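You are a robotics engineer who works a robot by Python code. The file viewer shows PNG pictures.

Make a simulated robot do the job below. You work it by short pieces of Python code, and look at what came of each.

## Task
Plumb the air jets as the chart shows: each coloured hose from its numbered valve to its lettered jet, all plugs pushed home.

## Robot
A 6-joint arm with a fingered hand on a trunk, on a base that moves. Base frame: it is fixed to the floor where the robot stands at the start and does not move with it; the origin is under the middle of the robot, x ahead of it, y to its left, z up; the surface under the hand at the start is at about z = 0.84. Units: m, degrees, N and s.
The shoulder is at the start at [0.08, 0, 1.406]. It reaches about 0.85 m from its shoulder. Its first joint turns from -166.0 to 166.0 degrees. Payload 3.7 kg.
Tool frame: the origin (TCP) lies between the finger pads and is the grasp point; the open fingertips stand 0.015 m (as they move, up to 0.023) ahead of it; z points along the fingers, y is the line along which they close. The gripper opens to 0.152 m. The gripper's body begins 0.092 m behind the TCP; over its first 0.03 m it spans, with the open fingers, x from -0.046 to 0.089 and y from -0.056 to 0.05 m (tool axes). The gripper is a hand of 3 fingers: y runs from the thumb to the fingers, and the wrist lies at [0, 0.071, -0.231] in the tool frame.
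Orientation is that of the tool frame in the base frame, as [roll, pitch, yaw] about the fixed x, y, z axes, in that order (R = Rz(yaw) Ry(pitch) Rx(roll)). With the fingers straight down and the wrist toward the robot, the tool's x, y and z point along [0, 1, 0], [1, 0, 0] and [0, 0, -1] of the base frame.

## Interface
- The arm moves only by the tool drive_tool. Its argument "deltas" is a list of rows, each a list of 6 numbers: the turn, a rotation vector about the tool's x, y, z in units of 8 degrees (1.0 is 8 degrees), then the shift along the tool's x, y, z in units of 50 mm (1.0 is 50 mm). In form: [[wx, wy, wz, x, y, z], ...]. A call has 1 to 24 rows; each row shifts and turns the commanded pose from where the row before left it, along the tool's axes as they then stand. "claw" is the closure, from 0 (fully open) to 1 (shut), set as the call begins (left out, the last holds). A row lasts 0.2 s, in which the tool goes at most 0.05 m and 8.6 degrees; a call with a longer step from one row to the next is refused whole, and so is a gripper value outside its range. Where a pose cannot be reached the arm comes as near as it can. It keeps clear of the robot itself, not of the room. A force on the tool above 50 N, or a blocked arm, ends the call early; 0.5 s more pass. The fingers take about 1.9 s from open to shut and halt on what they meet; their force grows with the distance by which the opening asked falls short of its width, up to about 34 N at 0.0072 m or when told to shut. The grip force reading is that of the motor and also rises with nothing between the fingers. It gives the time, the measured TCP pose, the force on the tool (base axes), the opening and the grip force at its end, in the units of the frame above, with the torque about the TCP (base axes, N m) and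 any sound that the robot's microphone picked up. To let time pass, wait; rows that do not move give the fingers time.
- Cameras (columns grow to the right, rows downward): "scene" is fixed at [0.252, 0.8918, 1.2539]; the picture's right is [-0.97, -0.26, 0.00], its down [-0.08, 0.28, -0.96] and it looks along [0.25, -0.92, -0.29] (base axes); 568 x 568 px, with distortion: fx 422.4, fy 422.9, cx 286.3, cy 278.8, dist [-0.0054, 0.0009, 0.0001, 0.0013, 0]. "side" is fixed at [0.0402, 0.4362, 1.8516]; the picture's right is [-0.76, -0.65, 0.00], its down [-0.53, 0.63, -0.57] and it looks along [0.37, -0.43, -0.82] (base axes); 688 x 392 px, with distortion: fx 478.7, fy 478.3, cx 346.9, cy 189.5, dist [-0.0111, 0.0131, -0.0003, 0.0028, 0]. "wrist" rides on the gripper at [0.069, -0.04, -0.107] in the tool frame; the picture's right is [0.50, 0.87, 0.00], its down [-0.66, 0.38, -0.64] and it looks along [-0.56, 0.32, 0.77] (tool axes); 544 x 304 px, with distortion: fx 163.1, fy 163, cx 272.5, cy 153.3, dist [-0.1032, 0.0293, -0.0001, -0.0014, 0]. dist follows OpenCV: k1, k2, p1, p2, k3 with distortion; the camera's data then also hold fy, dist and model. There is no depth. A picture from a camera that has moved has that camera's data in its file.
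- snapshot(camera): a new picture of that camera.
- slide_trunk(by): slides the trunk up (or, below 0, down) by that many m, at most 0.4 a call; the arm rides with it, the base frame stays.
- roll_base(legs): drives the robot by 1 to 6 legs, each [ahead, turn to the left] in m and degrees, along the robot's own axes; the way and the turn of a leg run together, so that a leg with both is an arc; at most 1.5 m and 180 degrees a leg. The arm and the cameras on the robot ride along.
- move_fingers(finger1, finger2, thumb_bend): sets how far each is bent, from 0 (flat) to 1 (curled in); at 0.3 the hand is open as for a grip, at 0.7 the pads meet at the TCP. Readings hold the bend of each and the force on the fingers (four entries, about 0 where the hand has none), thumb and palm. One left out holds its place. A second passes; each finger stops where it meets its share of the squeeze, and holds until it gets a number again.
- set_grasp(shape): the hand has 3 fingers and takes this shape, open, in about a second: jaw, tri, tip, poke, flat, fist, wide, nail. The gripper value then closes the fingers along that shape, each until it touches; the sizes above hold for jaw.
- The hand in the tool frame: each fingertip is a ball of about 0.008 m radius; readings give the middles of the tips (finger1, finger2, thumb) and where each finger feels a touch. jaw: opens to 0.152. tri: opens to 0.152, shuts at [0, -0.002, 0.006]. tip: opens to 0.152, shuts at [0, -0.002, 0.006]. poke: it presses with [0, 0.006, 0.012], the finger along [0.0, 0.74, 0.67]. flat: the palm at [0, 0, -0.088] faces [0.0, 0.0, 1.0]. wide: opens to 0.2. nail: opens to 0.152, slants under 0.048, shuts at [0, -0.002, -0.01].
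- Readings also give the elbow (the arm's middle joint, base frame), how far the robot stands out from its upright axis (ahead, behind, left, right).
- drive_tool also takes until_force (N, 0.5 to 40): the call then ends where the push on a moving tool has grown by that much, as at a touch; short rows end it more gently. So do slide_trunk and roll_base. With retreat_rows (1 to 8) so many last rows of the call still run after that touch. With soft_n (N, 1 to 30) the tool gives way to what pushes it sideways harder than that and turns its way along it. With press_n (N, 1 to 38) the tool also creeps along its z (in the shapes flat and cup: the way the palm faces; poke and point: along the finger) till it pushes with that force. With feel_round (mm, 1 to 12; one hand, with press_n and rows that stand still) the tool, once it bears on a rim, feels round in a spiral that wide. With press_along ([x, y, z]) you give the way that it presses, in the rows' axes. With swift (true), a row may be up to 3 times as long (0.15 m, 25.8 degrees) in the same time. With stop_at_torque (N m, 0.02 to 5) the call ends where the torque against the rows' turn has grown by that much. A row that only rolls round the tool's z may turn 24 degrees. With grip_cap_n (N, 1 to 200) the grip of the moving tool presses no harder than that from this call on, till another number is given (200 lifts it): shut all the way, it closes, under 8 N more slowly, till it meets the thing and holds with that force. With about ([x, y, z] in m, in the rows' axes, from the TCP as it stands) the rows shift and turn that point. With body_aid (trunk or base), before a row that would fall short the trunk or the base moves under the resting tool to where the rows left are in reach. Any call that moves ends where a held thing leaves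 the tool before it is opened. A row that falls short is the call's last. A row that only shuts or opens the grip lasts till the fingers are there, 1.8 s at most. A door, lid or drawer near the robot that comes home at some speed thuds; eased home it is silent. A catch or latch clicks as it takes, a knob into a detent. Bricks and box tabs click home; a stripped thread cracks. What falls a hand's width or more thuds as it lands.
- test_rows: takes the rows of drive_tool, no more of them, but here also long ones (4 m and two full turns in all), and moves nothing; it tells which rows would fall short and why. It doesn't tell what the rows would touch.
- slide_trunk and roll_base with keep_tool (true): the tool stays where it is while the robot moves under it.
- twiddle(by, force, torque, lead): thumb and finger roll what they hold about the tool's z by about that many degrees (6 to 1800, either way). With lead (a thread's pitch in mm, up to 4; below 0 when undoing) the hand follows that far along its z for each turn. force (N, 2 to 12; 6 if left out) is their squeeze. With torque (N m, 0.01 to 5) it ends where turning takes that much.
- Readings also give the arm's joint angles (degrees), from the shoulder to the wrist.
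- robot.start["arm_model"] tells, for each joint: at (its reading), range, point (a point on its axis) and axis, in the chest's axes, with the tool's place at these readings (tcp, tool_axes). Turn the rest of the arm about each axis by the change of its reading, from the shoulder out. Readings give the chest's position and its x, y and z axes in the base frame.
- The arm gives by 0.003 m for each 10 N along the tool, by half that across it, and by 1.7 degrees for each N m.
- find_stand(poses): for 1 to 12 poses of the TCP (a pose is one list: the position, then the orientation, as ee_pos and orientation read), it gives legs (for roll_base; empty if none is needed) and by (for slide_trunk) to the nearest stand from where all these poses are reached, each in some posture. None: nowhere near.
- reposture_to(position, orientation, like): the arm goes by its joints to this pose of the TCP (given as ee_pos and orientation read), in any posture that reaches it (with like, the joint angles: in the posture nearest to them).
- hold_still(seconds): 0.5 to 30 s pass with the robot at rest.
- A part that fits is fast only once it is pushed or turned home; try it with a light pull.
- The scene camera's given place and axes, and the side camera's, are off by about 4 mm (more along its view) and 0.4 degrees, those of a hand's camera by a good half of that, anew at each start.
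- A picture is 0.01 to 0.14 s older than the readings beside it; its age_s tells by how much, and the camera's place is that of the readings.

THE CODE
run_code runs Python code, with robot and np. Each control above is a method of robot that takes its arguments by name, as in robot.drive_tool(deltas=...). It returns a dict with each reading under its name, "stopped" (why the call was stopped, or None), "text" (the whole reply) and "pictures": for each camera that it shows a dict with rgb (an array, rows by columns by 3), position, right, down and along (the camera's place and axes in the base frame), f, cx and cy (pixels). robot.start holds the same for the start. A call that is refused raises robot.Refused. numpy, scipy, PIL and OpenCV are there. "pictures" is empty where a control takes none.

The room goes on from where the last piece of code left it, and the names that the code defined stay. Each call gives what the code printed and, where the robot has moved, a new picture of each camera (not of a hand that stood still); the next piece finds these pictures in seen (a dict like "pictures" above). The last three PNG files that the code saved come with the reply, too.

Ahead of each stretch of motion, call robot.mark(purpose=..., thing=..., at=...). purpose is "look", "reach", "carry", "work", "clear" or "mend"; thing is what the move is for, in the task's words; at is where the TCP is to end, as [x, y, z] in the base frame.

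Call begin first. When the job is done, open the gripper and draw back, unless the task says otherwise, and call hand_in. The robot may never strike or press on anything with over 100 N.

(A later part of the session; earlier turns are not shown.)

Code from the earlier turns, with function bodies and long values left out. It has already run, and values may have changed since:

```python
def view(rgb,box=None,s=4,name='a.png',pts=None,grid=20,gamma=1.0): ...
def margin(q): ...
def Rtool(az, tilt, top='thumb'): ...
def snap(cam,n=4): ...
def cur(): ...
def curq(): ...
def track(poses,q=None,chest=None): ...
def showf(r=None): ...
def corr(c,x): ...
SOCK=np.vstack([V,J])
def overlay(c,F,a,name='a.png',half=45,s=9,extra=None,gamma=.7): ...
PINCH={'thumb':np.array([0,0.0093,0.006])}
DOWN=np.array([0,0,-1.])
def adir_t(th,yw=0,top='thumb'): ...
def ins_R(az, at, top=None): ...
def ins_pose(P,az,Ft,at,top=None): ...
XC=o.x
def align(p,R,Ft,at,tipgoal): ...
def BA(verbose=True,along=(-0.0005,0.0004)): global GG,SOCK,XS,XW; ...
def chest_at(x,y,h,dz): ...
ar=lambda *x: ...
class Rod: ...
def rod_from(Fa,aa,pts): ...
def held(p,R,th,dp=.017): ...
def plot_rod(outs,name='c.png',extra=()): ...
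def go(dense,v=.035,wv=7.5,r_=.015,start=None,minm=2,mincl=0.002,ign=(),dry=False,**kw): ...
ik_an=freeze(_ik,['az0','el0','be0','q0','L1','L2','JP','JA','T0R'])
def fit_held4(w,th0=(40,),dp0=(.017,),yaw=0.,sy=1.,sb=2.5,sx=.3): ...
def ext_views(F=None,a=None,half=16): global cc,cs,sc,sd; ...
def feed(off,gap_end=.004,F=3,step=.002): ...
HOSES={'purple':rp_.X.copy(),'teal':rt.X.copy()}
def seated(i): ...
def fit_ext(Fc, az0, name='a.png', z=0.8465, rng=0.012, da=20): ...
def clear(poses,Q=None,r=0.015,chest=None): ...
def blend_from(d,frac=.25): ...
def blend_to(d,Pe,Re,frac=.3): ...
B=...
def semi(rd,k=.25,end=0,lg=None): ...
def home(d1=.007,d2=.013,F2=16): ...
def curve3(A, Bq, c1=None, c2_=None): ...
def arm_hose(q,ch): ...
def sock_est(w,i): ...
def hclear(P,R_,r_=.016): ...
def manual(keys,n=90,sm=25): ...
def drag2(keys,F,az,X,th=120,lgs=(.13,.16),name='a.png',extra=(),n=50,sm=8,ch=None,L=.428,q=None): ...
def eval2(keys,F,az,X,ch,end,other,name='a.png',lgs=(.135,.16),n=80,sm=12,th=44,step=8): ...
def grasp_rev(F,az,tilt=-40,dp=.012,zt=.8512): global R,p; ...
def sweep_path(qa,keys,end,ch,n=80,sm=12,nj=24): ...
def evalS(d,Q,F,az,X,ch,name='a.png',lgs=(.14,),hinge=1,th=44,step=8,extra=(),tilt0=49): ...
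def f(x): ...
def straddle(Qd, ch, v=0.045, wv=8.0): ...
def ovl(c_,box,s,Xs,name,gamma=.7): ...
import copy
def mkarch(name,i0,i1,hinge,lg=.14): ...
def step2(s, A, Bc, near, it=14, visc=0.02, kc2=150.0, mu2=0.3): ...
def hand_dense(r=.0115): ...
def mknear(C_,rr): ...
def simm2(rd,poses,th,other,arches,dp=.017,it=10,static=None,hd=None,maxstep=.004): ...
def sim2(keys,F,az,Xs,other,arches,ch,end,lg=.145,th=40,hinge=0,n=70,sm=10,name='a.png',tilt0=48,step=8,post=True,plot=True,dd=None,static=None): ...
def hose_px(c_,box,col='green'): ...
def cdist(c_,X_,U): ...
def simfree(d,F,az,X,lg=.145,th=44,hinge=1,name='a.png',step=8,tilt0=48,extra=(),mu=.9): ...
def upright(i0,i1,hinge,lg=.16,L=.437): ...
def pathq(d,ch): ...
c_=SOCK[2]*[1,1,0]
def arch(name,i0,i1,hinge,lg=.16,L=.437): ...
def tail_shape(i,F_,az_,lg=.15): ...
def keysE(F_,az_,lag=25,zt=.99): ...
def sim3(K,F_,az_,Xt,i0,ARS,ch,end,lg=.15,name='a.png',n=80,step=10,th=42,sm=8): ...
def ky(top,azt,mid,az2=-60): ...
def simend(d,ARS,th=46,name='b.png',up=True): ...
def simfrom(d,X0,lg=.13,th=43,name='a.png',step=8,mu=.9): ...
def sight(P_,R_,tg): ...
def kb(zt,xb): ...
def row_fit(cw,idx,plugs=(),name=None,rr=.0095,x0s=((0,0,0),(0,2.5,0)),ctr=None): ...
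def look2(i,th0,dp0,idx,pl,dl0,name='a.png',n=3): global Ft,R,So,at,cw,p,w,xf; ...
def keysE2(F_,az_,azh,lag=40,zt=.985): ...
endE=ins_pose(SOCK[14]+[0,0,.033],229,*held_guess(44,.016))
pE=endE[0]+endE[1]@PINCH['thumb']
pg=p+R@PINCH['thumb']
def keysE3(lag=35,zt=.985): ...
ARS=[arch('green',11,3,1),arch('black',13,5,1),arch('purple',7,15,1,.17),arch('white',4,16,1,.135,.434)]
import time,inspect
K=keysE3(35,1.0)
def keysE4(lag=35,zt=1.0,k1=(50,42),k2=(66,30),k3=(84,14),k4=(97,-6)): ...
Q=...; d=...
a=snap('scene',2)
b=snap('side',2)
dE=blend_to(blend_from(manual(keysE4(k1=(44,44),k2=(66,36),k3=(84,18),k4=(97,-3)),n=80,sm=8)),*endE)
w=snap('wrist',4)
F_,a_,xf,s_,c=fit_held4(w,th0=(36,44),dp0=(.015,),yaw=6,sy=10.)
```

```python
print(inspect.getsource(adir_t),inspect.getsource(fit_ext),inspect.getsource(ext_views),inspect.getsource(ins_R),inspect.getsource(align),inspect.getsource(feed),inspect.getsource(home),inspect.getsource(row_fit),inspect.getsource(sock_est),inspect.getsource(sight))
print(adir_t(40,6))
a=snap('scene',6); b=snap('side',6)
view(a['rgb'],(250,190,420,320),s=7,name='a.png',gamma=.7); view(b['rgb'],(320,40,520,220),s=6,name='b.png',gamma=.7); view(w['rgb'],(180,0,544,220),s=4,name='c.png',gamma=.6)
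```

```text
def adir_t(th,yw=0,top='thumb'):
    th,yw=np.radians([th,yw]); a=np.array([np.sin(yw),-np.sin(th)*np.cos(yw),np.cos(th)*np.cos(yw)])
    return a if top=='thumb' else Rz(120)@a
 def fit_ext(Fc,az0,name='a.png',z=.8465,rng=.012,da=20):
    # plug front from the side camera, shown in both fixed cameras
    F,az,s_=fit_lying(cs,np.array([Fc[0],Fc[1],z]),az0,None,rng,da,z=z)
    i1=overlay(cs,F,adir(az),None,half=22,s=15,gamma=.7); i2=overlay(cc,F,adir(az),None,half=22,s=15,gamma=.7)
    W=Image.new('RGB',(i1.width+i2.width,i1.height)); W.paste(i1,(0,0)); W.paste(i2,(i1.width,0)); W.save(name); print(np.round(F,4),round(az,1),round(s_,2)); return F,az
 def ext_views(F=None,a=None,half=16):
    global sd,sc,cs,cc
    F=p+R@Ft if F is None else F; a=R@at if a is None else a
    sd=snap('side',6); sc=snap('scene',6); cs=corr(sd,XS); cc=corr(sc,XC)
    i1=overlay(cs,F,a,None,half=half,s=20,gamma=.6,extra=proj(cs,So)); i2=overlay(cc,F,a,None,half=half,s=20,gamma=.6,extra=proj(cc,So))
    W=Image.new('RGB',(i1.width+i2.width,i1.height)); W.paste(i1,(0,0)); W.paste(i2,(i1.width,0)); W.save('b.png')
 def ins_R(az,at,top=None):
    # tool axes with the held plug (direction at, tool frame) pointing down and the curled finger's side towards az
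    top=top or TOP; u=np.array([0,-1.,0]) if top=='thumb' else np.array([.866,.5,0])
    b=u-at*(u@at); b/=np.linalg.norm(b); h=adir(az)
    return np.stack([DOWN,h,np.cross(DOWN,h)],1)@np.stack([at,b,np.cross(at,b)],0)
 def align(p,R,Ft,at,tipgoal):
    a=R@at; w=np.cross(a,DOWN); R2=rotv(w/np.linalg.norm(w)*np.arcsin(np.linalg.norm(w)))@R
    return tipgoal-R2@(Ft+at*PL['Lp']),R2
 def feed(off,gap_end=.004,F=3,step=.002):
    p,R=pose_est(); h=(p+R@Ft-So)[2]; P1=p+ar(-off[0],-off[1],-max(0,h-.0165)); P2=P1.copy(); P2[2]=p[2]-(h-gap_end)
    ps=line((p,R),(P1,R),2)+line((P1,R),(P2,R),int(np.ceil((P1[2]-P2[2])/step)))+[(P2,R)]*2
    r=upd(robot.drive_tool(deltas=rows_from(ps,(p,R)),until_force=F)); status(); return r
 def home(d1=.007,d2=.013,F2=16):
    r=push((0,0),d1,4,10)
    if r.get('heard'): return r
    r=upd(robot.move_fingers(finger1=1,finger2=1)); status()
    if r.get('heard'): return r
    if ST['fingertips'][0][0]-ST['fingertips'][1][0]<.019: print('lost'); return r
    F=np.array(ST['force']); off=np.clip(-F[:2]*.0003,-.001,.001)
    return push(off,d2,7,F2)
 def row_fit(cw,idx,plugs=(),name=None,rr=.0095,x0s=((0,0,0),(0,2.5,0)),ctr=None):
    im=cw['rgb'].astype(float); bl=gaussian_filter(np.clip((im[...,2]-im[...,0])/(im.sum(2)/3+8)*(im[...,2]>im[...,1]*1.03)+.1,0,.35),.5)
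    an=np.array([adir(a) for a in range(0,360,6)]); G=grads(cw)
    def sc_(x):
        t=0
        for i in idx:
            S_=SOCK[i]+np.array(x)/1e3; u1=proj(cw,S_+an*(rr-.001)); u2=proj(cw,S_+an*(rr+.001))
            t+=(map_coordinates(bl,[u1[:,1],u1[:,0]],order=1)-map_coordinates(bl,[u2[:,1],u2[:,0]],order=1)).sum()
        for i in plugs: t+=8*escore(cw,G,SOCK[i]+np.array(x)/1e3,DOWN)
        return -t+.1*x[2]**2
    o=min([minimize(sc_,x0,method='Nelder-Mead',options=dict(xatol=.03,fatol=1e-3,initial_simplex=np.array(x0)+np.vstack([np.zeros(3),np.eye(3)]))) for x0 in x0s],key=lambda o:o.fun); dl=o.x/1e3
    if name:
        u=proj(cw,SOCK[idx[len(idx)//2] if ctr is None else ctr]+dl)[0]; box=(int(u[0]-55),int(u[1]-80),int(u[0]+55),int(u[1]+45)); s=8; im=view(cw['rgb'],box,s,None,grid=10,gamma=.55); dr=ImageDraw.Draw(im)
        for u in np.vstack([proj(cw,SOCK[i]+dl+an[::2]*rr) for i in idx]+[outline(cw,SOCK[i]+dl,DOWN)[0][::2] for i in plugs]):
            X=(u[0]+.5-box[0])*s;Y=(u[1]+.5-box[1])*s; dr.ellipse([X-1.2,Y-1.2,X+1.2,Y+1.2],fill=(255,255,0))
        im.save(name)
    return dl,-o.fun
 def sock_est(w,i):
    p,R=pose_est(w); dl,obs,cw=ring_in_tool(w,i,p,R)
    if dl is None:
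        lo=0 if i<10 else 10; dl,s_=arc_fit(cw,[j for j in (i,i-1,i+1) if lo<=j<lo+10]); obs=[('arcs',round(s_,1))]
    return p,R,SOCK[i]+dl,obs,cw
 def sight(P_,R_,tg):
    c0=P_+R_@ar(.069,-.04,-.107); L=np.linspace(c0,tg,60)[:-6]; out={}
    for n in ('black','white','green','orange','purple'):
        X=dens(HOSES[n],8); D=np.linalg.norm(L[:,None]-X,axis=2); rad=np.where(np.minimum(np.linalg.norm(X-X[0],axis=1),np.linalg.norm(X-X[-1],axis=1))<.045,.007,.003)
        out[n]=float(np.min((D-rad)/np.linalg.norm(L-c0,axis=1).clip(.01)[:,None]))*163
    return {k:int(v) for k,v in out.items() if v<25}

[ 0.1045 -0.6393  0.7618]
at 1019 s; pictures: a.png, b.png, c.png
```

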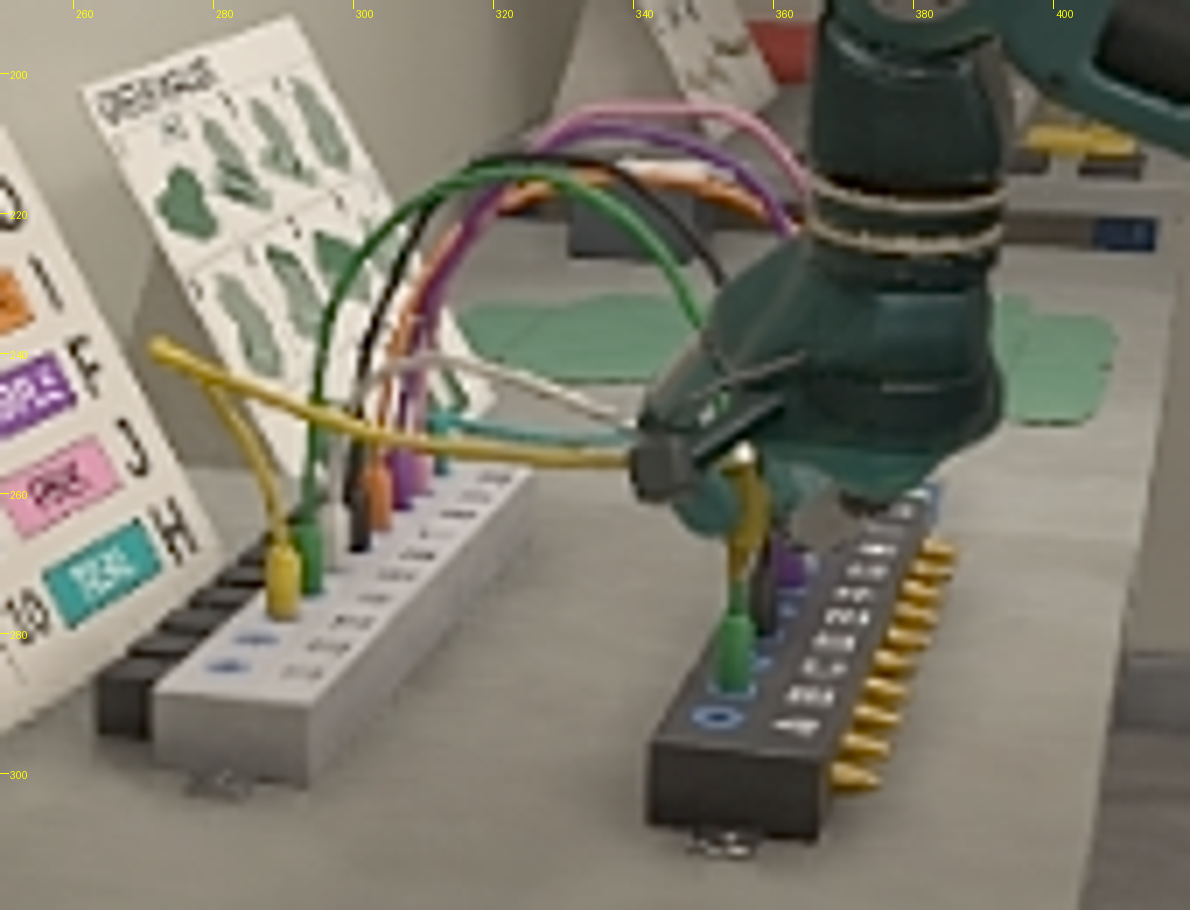

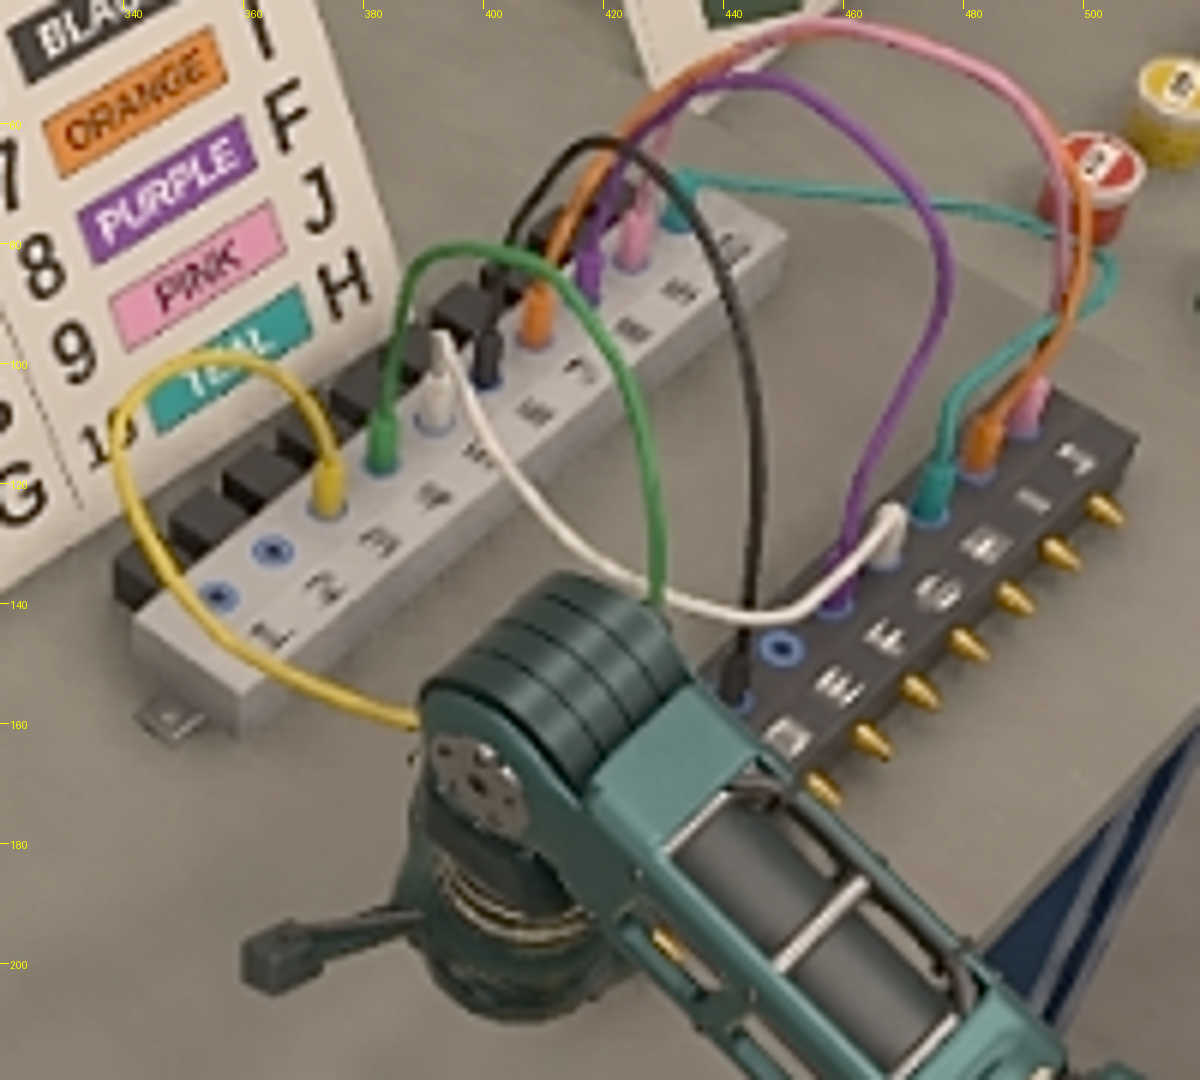

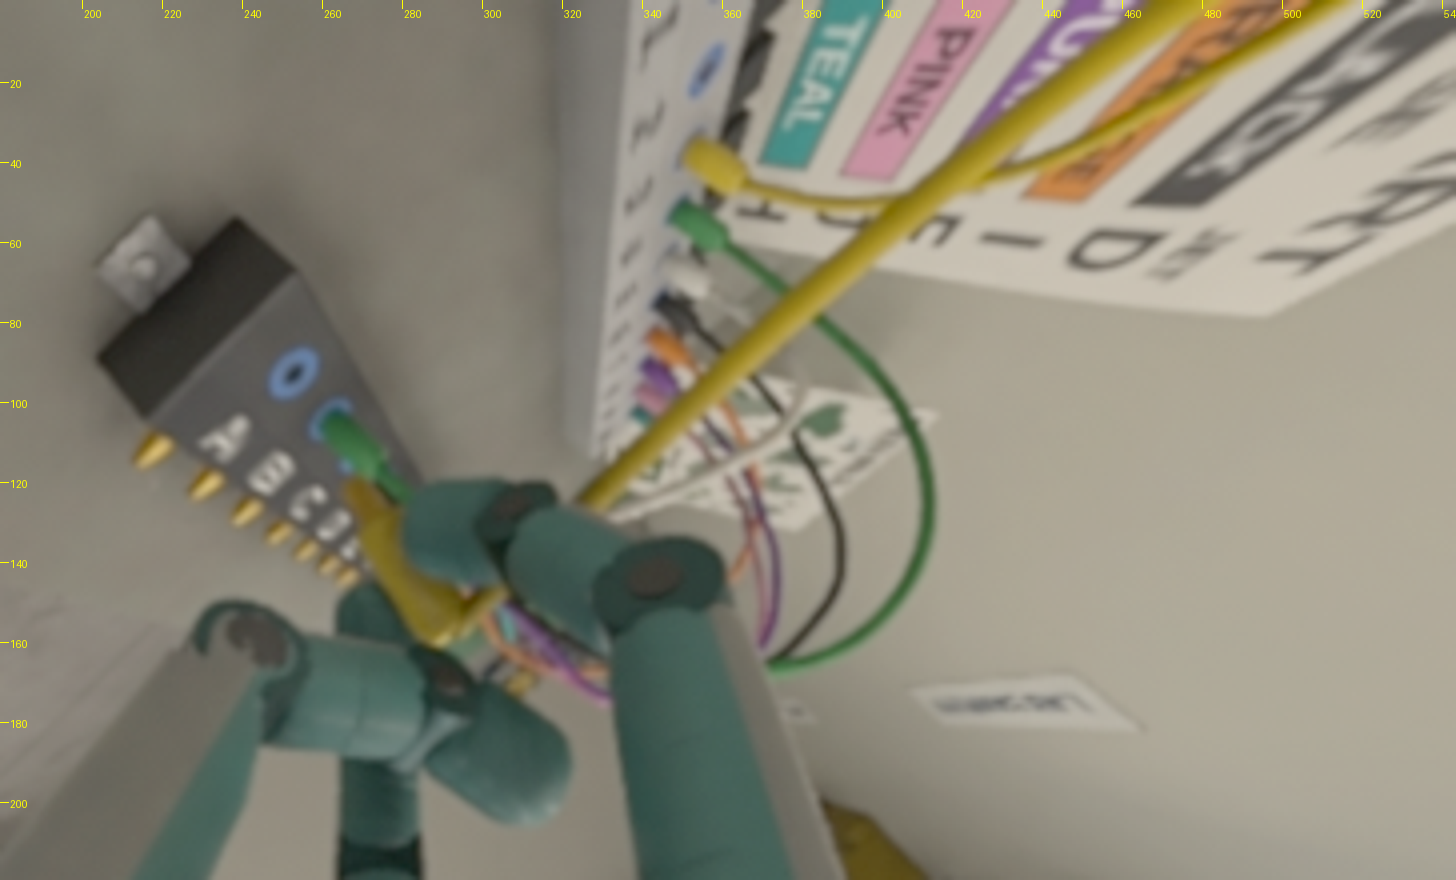

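```python
ch=None
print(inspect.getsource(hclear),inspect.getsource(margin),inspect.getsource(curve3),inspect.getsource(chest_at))
for k in ('green','black','purple','white'): print(k,np.round(HOSES[k][::3],3).tolist())
print(PINCH)
def qq(Pp,az,t):
    R_=Rtool(az,t); P_=np.array(Pp)-R_@PINCH['thumb']; b=-99
    for q in ik_an(P_,R_,None,lim=False):
        if q[2]>0 and q[4]<0 and abs(q[3])<100: b=max(b,margin(q))
    return b
for Pp in [(.38,-.17,1.04),(.41,-.2,1.10),(.42,-.25,1.13),(.41,-.3,1.135),(.39,-.34,1.12),(.36,-.36,1.06),(.35,-.36,1.0)]:
    print(Pp); azs=range(100,241,20); print('     ',list(azs))
    for t in (-40,-50,-60,-70,-80,-90): print(t,[int(qq(Pp,a,t)) for a in azs])
```

```text
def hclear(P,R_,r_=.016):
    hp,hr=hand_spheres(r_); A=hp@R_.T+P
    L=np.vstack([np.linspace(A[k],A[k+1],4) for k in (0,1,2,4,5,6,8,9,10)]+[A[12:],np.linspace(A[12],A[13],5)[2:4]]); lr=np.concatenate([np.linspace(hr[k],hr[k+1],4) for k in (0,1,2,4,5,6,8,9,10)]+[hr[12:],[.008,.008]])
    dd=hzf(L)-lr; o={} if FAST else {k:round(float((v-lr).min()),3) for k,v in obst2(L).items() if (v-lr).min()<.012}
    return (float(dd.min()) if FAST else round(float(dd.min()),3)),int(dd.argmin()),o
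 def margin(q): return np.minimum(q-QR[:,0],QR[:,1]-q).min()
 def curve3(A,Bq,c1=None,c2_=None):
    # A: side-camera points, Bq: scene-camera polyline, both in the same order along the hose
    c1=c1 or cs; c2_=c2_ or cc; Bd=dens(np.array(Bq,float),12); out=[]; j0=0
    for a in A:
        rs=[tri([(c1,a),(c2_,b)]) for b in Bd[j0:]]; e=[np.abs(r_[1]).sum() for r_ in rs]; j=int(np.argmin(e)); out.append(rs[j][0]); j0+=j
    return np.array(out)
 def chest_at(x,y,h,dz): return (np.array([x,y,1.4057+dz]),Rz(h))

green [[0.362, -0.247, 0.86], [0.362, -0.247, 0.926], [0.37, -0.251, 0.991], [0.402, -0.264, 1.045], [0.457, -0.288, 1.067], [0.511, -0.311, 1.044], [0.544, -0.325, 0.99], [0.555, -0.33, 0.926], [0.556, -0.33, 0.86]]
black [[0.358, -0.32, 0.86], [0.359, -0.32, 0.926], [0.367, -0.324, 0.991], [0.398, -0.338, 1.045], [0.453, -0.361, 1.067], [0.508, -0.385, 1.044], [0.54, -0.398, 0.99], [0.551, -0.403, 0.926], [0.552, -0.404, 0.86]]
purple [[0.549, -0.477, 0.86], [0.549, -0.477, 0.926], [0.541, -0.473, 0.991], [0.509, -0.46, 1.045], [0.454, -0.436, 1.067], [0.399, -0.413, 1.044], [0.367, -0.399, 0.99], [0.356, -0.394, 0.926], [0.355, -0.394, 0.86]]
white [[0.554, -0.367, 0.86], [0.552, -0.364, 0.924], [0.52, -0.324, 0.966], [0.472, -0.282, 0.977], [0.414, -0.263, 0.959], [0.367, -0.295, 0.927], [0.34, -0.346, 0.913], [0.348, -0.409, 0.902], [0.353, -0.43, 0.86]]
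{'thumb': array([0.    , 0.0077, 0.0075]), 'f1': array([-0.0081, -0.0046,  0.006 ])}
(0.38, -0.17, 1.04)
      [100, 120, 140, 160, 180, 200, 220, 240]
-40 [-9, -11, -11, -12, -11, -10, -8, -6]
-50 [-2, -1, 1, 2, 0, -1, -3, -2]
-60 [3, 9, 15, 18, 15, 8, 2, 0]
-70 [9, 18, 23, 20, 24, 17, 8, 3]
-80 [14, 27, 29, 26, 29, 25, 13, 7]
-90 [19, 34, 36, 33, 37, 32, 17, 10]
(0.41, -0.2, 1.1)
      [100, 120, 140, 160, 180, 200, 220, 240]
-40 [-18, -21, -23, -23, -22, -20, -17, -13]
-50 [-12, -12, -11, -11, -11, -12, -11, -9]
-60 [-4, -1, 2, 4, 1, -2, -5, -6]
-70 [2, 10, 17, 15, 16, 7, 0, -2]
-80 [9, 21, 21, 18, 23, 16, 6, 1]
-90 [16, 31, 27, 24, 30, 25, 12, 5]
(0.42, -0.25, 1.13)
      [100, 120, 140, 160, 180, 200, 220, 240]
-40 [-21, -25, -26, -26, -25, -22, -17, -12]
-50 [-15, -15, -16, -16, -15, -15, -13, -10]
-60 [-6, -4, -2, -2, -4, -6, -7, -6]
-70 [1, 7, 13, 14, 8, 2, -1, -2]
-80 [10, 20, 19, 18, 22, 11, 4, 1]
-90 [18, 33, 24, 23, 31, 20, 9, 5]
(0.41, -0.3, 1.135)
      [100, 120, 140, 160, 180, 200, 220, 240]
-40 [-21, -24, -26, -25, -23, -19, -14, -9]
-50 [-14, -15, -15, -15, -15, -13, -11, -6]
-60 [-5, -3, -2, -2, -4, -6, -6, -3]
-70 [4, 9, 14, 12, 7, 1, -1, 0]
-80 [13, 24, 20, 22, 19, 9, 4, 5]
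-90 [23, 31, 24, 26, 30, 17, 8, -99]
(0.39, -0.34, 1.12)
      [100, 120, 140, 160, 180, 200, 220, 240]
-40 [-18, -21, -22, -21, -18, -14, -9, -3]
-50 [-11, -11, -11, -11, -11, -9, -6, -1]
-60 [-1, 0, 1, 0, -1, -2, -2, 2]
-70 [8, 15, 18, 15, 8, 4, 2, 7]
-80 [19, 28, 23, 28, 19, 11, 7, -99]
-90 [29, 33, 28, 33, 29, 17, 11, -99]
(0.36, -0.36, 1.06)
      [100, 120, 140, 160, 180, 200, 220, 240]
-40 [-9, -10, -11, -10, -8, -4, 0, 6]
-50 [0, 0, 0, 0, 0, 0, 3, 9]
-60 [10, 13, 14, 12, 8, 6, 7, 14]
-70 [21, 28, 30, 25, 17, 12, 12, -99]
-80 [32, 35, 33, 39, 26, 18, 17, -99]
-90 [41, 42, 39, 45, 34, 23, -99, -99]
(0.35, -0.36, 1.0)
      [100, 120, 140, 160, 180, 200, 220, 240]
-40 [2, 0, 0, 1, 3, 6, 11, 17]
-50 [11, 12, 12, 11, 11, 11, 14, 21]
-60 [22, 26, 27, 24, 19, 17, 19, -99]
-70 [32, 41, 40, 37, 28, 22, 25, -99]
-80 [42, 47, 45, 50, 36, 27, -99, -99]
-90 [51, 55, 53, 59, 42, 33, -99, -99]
at 1019 s; pictures: none, as the robot has not moved
```

```python
cs=corr(b,XS); cc=corr(a,XC)
A_=[(320+x/6,40+y/6) for x,y in [(328,450),(300,390),(225,355),(150,385),(118,450),(135,520),(200,620),(290,680),(410,720)]]
B_=[(250+x/7,190+y/7) for x,y in [(281,540),(262,470),(215,395),(160,350),(200,372),(300,410),(400,440),(520,458),(630,460)]]
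Y=curve3(A_,B_); print(np.round(Y,3))
print(len(ARS),[ (np.round(x[0].X[0],3),np.round(x[0].X[-1],3),x[1],x[2]) for x in ARS][:1])
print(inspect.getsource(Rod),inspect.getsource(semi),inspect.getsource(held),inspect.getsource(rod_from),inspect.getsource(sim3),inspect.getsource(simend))
```

```text
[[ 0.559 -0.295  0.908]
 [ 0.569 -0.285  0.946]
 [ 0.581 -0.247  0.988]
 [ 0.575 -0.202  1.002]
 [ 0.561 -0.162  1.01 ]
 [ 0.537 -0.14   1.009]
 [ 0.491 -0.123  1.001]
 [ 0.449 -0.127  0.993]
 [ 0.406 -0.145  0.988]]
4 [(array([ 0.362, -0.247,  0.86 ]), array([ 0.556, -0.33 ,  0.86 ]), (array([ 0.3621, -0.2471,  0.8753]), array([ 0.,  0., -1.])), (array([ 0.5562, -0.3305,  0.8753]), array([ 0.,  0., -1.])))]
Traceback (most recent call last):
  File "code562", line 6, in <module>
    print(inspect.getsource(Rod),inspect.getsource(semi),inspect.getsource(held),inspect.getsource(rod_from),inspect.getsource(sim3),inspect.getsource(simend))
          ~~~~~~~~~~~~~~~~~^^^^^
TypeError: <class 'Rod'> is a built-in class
at 1019 s; pictures: none, as the robot has not moved
```

```python
p,R=cur(); pn=p+R@PINCH['thumb']; Fh,ah=held(p,R,38,.015)
XY=rod_from(SOCK[2],DOWN,np.vstack([Y[1:],Fh-ah*.029,Fh+ah*.015])); print('len',np.linalg.norm(np.diff(np.vstack([SOCK[2]+[0,0,.029],Y[1:],Fh-ah*.029]),axis=0),axis=1).sum())
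def keysH(zt=1.115,xd=.33):
    return [(pn,116,-46),(ar(.365,-.17,1.03),122,-58),(ar(.395,-.205,zt-.015),132,-68),(ar(.405,-.26,zt),148,-73),(ar(.39,-.315,zt),170,-74),(ar(xd+.02,-.35,zt-.025),196,-68),(ar(xd,-.362,1.04),216,-56),(ar(xd+.005,-.362,.985),227,-44),(pE+[-.003,0,.025],229,-40),(pE,229,-38)]
at_=adir_t(38,6); Ft_=F_.copy(); endE2=ins_pose(SOCK[14]+[0,0,.033],229,Ft_,at_); print(endE2[0],endE[0])
def simH(K,lg,name='a.png',th=38):
    d=blend_to(blend_from(manual(K,n=70,sm=6),.15),*endE2,.25); Q=track(d)
    print('margins',np.round([margin(x) for x in Q[::4]]),'q3min',Q[:,2].min(),clear(d,Q,.016),'arm-hose',min(arm_hose(q,None) for q in Q[::4]))
    rd=Rod(XY[::-1].copy(),lg,.15,.9,.437); semi(rd,.0001,0); ar_=copy.deepcopy(ARS)
    fin=[(d[-1][0]-[0,0,.033*k/4],d[-1][1]) for k in range(1,5)]
    o=simm2(rd,[d[0]]*3+d+fin+[fin[-1]]*6,th,seated(2),ar_,dp=.015)
    for x in o[2::6]+[o[-1]]:
        X_=x[2]; print('  ',np.round(x[0],3),'mid',np.round(X_[12],3),'n4',np.round((X_[4]-x[0])@x[1]*1000).astype(int),[np.round(a[12],2).tolist() for a in x[3]])
    if name: plot_rod(o[2::8]+[o[-1]],name,extra=o[-1][3]+[o[-1][2]])
    return d,o
t0=time.time(); dH,oH=simH(keysH(),.16); print(time.time()-t0)
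```

```text
len 0.422033241888796
[ 0.3491 -0.365   0.9244] [ 0.3475 -0.3674  0.9216]
margins [ 8.  8.  9. 10. 11. 14. 16. 17. 21. 17. 10.  6.  5.  7. 11. 17. 24. 30.] q3min 62.31845302629798 {'jet': (0.038, 69, 0), 'plugs': (0.0184, 69, 0)} arm-hose 0.124
   [ 0.347 -0.148  0.973] mid [ 0.527 -0.197  1.073] n4 [ 33  42 -17] [[0.46, -0.29, 1.07], [0.45, -0.36, 1.07], [0.45, -0.44, 1.07], [0.42, -0.27, 0.96]]
   [ 0.355 -0.156  1.007] mid [ 0.516 -0.257  1.099] n4 [16 57 -3] [[0.46, -0.29, 1.07], [0.45, -0.36, 1.07], [0.45, -0.44, 1.07], [0.42, -0.27, 0.96]]
   [ 0.367 -0.17   1.045] mid [ 0.534 -0.276  1.108] n4 [14 55 10] [[0.46, -0.29, 1.07], [0.45, -0.36, 1.07], [0.45, -0.44, 1.07], [0.42, -0.27, 0.96]]
   [ 0.382 -0.19   1.08 ] mid [ 0.555 -0.29   1.113] n4 [13 51 19] [[0.46, -0.29, 1.07], [0.45, -0.36, 1.07], [0.45, -0.44, 1.07], [0.42, -0.27, 0.96]]
   [ 0.392 -0.223  1.102] mid [ 0.575 -0.299  1.114] n4 [13 47 25] [[0.46, -0.29, 1.07], [0.45, -0.36, 1.07], [0.45, -0.44, 1.07], [0.42, -0.27, 0.96]]
   [ 0.393 -0.267  1.109] mid [ 0.586 -0.296  1.113] n4 [13 44 27] [[0.46, -0.29, 1.07], [0.45, -0.36, 1.07], [0.45, -0.44, 1.07], [0.42, -0.27, 0.96]]
   [ 0.38  -0.31   1.108] mid [ 0.575 -0.279  1.113] n4 [16 43 27] [[0.46, -0.29, 1.07], [0.45, -0.36, 1.07], [0.45, -0.44, 1.07], [0.42, -0.27, 0.96]]
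   [ 0.355 -0.338  1.094] mid [ 0.551 -0.287  1.113] n4 [ 7 47 27] [[0.46, -0.29, 1.07], [0.45, -0.36, 1.07], [0.45, -0.44, 1.07], [0.42, -0.27, 0.96]]
   [ 0.334 -0.358  1.07 ] mid [ 0.53  -0.298  1.109] n4 [-3 52 21] [[0.46, -0.29, 1.07], [0.45, -0.36, 1.07], [0.45, -0.44, 1.07], [0.42, -0.27, 0.96]]
   [ 0.323 -0.368  1.033] mid [ 0.513 -0.306  1.104] n4 [-11  57   6] [[0.46, -0.29, 1.07], [0.45, -0.36, 1.07], [0.45, -0.44, 1.07], [0.42, -0.27, 0.96]]
   [ 0.328 -0.369  0.992] mid [ 0.502 -0.311  1.098] n4 [-13  57 -11] [[0.46, -0.29, 1.07], [0.45, -0.36, 1.07], [0.45, -0.44, 1.07], [0.42, -0.27, 0.96]]
   [ 0.343 -0.366  0.952] mid [ 0.491 -0.314  1.091] n4 [-11  53 -25] [[0.46, -0.29, 1.07], [0.45, -0.36, 1.07], [0.45, -0.45, 1.07], [0.42, -0.27, 0.96]]
   [ 0.349 -0.365  0.908] mid [ 0.465 -0.32   1.075] n4 [ -6  46 -34] [[0.46, -0.29, 1.07], [0.46, -0.36, 1.07], [0.44, -0.47, 1.06], [0.42, -0.27, 0.94]]
   [ 0.349 -0.365  0.891] mid [ 0.458 -0.322  1.068] n4 [ -6  47 -34] [[0.45, -0.29, 1.07], [0.47, -0.34, 1.06], [0.44, -0.48, 1.06], [0.42, -0.27, 0.92]]
   [ 0.349 -0.365  0.891] mid [ 0.459 -0.322  1.068] n4 [ -6  47 -34] [[0.45, -0.29, 1.07], [0.47, -0.34, 1.06], [0.44, -0.48, 1.06], [0.42, -0.27, 0.92]]
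4.2084434032440186
at 1019 s; pictures: a.png
```

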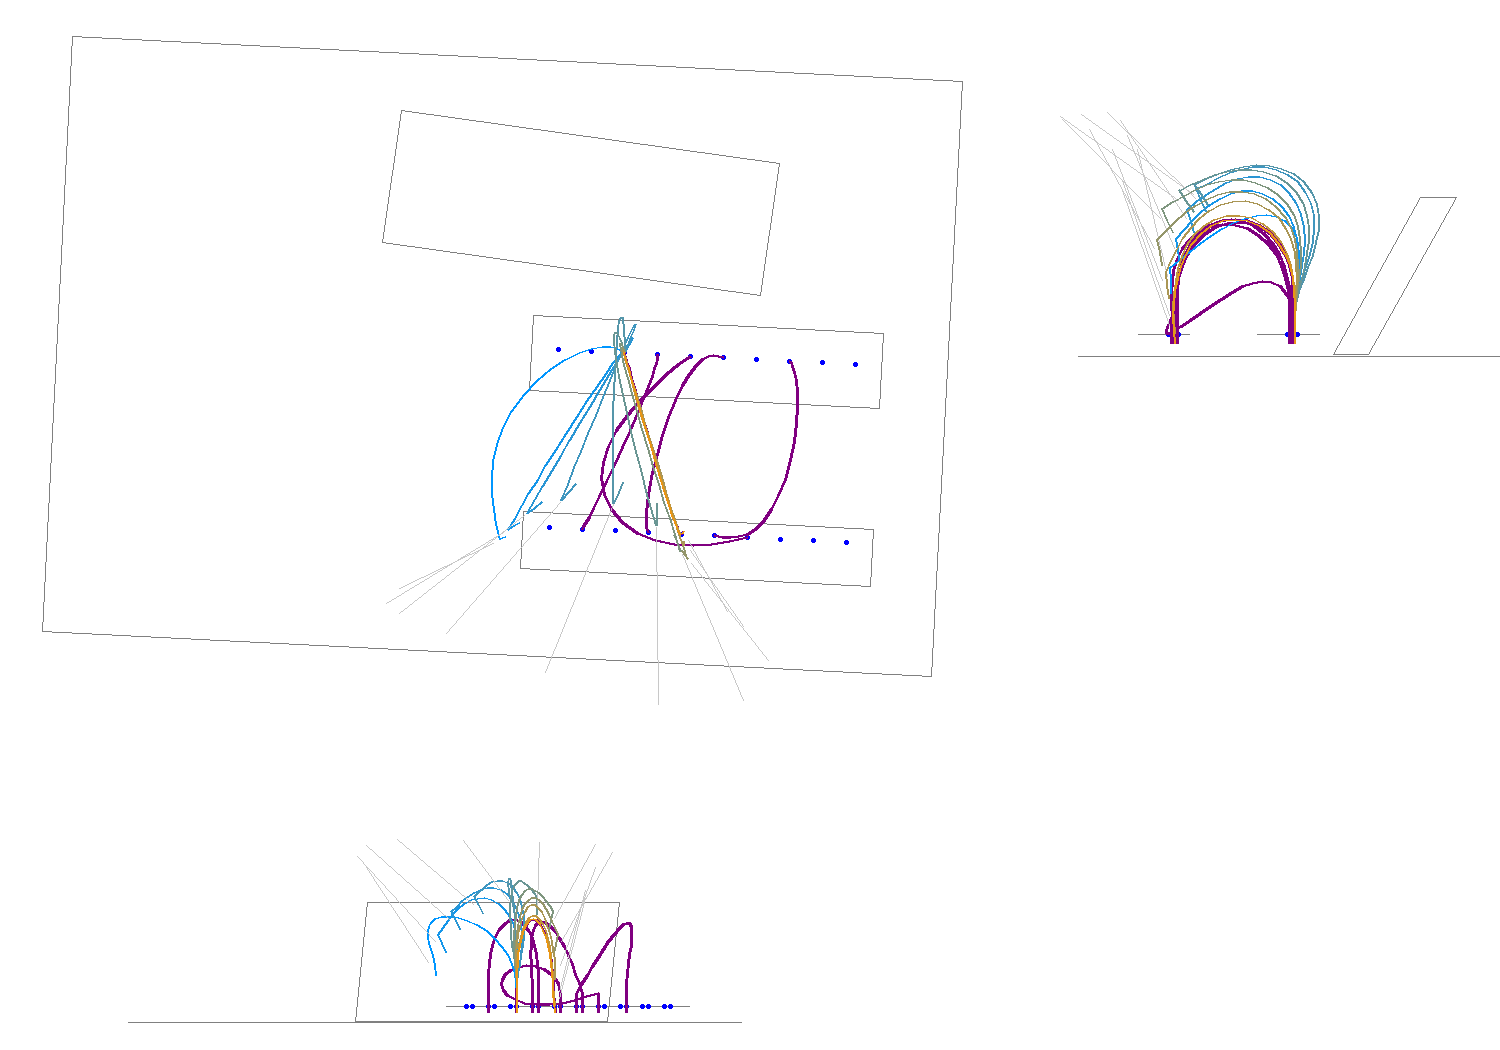

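```python
dH,oH=simH(keysH(1.125),.128)
```

```text
margins [ 8.  8.  9.  9. 10. 12. 15. 15. 19. 15.  8.  4.  3.  6. 11. 17. 23. 30.] q3min 62.31845302629798 {'jet': (0.038, 69, 0), 'plugs': (0.0184, 69, 0)} arm-hose 0.124
   [ 0.347 -0.148  0.973] mid [ 0.549 -0.161  1.037] n4 [40 32 -9] [[0.46, -0.29, 1.07], [0.45, -0.36, 1.07], [0.45, -0.44, 1.07], [0.42, -0.27, 0.96]]
   [ 0.355 -0.156  1.008] mid [ 0.56  -0.166  1.047] n4 [41 30 -3] [[0.46, -0.29, 1.07], [0.45, -0.36, 1.07], [0.45, -0.44, 1.07], [0.42, -0.27, 0.96]]
   [ 0.367 -0.17   1.047] mid [ 0.571 -0.176  1.061] n4 [41 29  2] [[0.46, -0.29, 1.07], [0.45, -0.36, 1.07], [0.45, -0.44, 1.07], [0.42, -0.27, 0.96]]
   [ 0.381 -0.188  1.086] mid [ 0.583 -0.19   1.074] n4 [40 28  9] [[0.46, -0.29, 1.07], [0.45, -0.36, 1.07], [0.45, -0.44, 1.07], [0.42, -0.27, 0.96]]
   [ 0.391 -0.219  1.111] mid [ 0.587 -0.198  1.082] n4 [39 26 13] [[0.46, -0.29, 1.07], [0.45, -0.36, 1.07], [0.45, -0.44, 1.07], [0.42, -0.27, 0.96]]
   [ 0.394 -0.264  1.119] mid [ 0.575 -0.198  1.085] n4 [39 26 13] [[0.46, -0.29, 1.07], [0.45, -0.36, 1.07], [0.45, -0.44, 1.07], [0.42, -0.27, 0.96]]
   [ 0.38  -0.309  1.118] mid [ 0.539 -0.197  1.084] n4 [39 25 15] [[0.46, -0.29, 1.07], [0.45, -0.36, 1.07], [0.45, -0.44, 1.07], [0.42, -0.27, 0.96]]
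   [ 0.355 -0.338  1.104] mid [ 0.493 -0.198  1.068] n4 [37 22 19] [[0.46, -0.29, 1.07], [0.45, -0.36, 1.07], [0.45, -0.44, 1.07], [0.42, -0.27, 0.96]]
   [ 0.334 -0.358  1.077] mid [ 0.453 -0.2    1.038] n4 [35 20 23] [[0.46, -0.29, 1.07], [0.45, -0.36, 1.07], [0.45, -0.44, 1.07], [0.42, -0.27, 0.96]]
   [ 0.323 -0.367  1.036] mid [ 0.428 -0.201  0.996] n4 [30 17 28] [[0.46, -0.29, 1.07], [0.45, -0.36, 1.07], [0.45, -0.44, 1.07], [0.42, -0.27, 0.96]]
   [ 0.328 -0.369  0.994] mid [ 0.423 -0.198  0.963] n4 [29 20 29] [[0.46, -0.29, 1.07], [0.45, -0.36, 1.07], [0.45, -0.44, 1.07], [0.42, -0.27, 0.96]]
   [ 0.343 -0.366  0.953] mid [ 0.427 -0.191  0.944] n4 [32 24 25] [[0.46, -0.29, 1.07], [0.45, -0.36, 1.07], [0.45, -0.45, 1.07], [0.42, -0.27, 0.96]]
   [ 0.349 -0.365  0.908] mid [ 0.426 -0.19   0.935] n4 [35 29 19] [[0.46, -0.29, 1.07], [0.45, -0.36, 1.07], [0.44, -0.47, 1.06], [0.42, -0.27, 0.94]]
   [ 0.349 -0.365  0.891] mid [ 0.425 -0.191  0.936] n4 [35 32 17] [[0.46, -0.29, 1.07], [0.45, -0.36, 1.07], [0.44, -0.48, 1.06], [0.42, -0.27, 0.92]]
   [ 0.349 -0.365  0.891] mid [ 0.425 -0.19   0.935] n4 [35 32 17] [[0.46, -0.29, 1.07], [0.45, -0.36, 1.07], [0.44, -0.48, 1.06], [0.42, -0.27, 0.92]]
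at 1019 s; pictures: a.png
```

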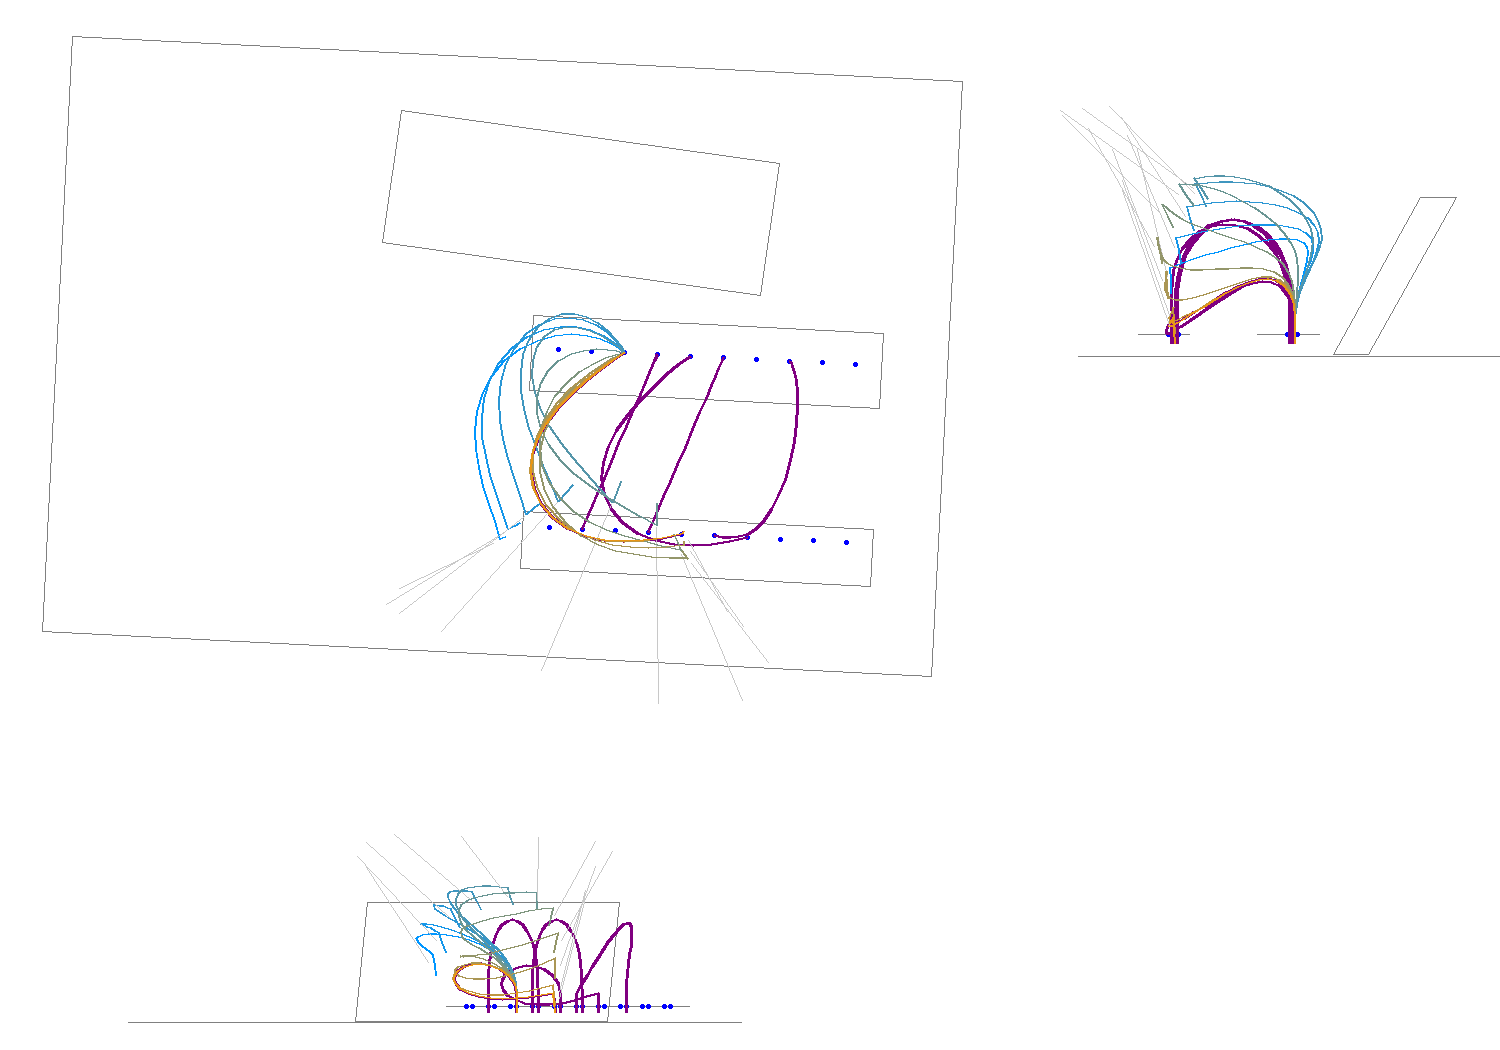

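```python
for Pp in [(.37,-.19,1.15),(.38,-.25,1.21),(.37,-.33,1.21),(.36,-.40,1.18),(.36,-.40,1.12),(.34,-.38,1.08)]:
    print(Pp, round(np.linalg.norm(np.array(Pp)-SOCK[2]-[0,0,.029]),3)); azs=range(100,241,20); print('     ',list(azs))
    for t in (-60,-70,-80,-90,-100): print(t,[int(qq(Pp,a,t)) for a in azs])
```

```text
(0.37, -0.19, 1.15) 0.326
      [100, 120, 140, 160, 180, 200, 220, 240]
-60 [-17, -14, -11, -9, -12, -16, -18, -19]
-70 [-9, -2, 3, 1, 2, -5, -11, -14]
-80 [-1, 10, 6, 4, 10, 4, -4, -10]
-90 [6, 20, 12, 10, 15, 13, 1, -6]
-100 [12, 29, 20, 18, 23, 21, 6, -3]
(0.38, -0.25, 1.21) 0.356
      [100, 120, 140, 160, 180, 200, 220, 240]
-60 [-24, -24, -24, -24, -24, -24, -24, -23]
-70 [-14, -10, -7, -8, -11, -14, -17, -19]
-80 [-3, 4, 0, 1, 2, -4, -10, -15]
-90 [6, 13, 4, 5, 14, 4, -4, -11]
-100 [15, 19, 10, 11, 20, 13, 1, -7]
(0.37, -0.33, 1.21) 0.361
      [100, 120, 140, 160, 180, 200, 220, 240]
-60 [-20, -20, -20, -20, -20, -20, -18, -15]
-70 [-9, -6, -4, -6, -9, -12, -13, -12]
-80 [2, 10, 6, 9, 2, -3, -8, -8]
-90 [14, 14, 9, 15, 14, 3, -3, -4]
-100 [26, 20, 15, 20, 25, 11, 0, 1]
(0.36, -0.4, 1.18) 0.356
      [100, 120, 140, 160, 180, 200, 220, 240]
-60 [-10, -9, -9, -10, -10, -9, -6, 1]
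-70 [1, 4, 5, 2, -1, -3, -2, -99]
-80 [14, 20, 19, 16, 8, 2, 1, -99]
-90 [27, 23, 22, 30, 18, 9, 6, -99]
-100 [39, 29, 28, 36, 27, 14, -99, -99]
(0.36, -0.4, 1.12) 0.311
      [100, 120, 140, 160, 180, 200, 220, 240]
-60 [0, 2, 3, 1, 0, 0, 2, 14]
-70 [12, 17, 18, 14, 8, 5, 7, -99]
-80 [25, 29, 27, 27, 17, 11, 12, -99]
-90 [37, 33, 32, 40, 26, 16, -99, -99]
-100 [47, 40, 39, 47, 33, 21, -99, -99]
(0.34, -0.38, 1.08) 0.293
      [100, 120, 140, 160, 180, 200, 220, 240]
-60 [6, 9, 10, 7, 4, 2, 4, 12]
-70 [18, 25, 26, 20, 13, 8, 8, -99]
-80 [30, 31, 30, 33, 21, 14, 14, -99]
-90 [41, 37, 36, 43, 29, 18, -99, -99]
-100 [50, 45, 44, 52, 35, 23, -99, -99]
at 1019 s; pictures: none, as the robot has not moved
```

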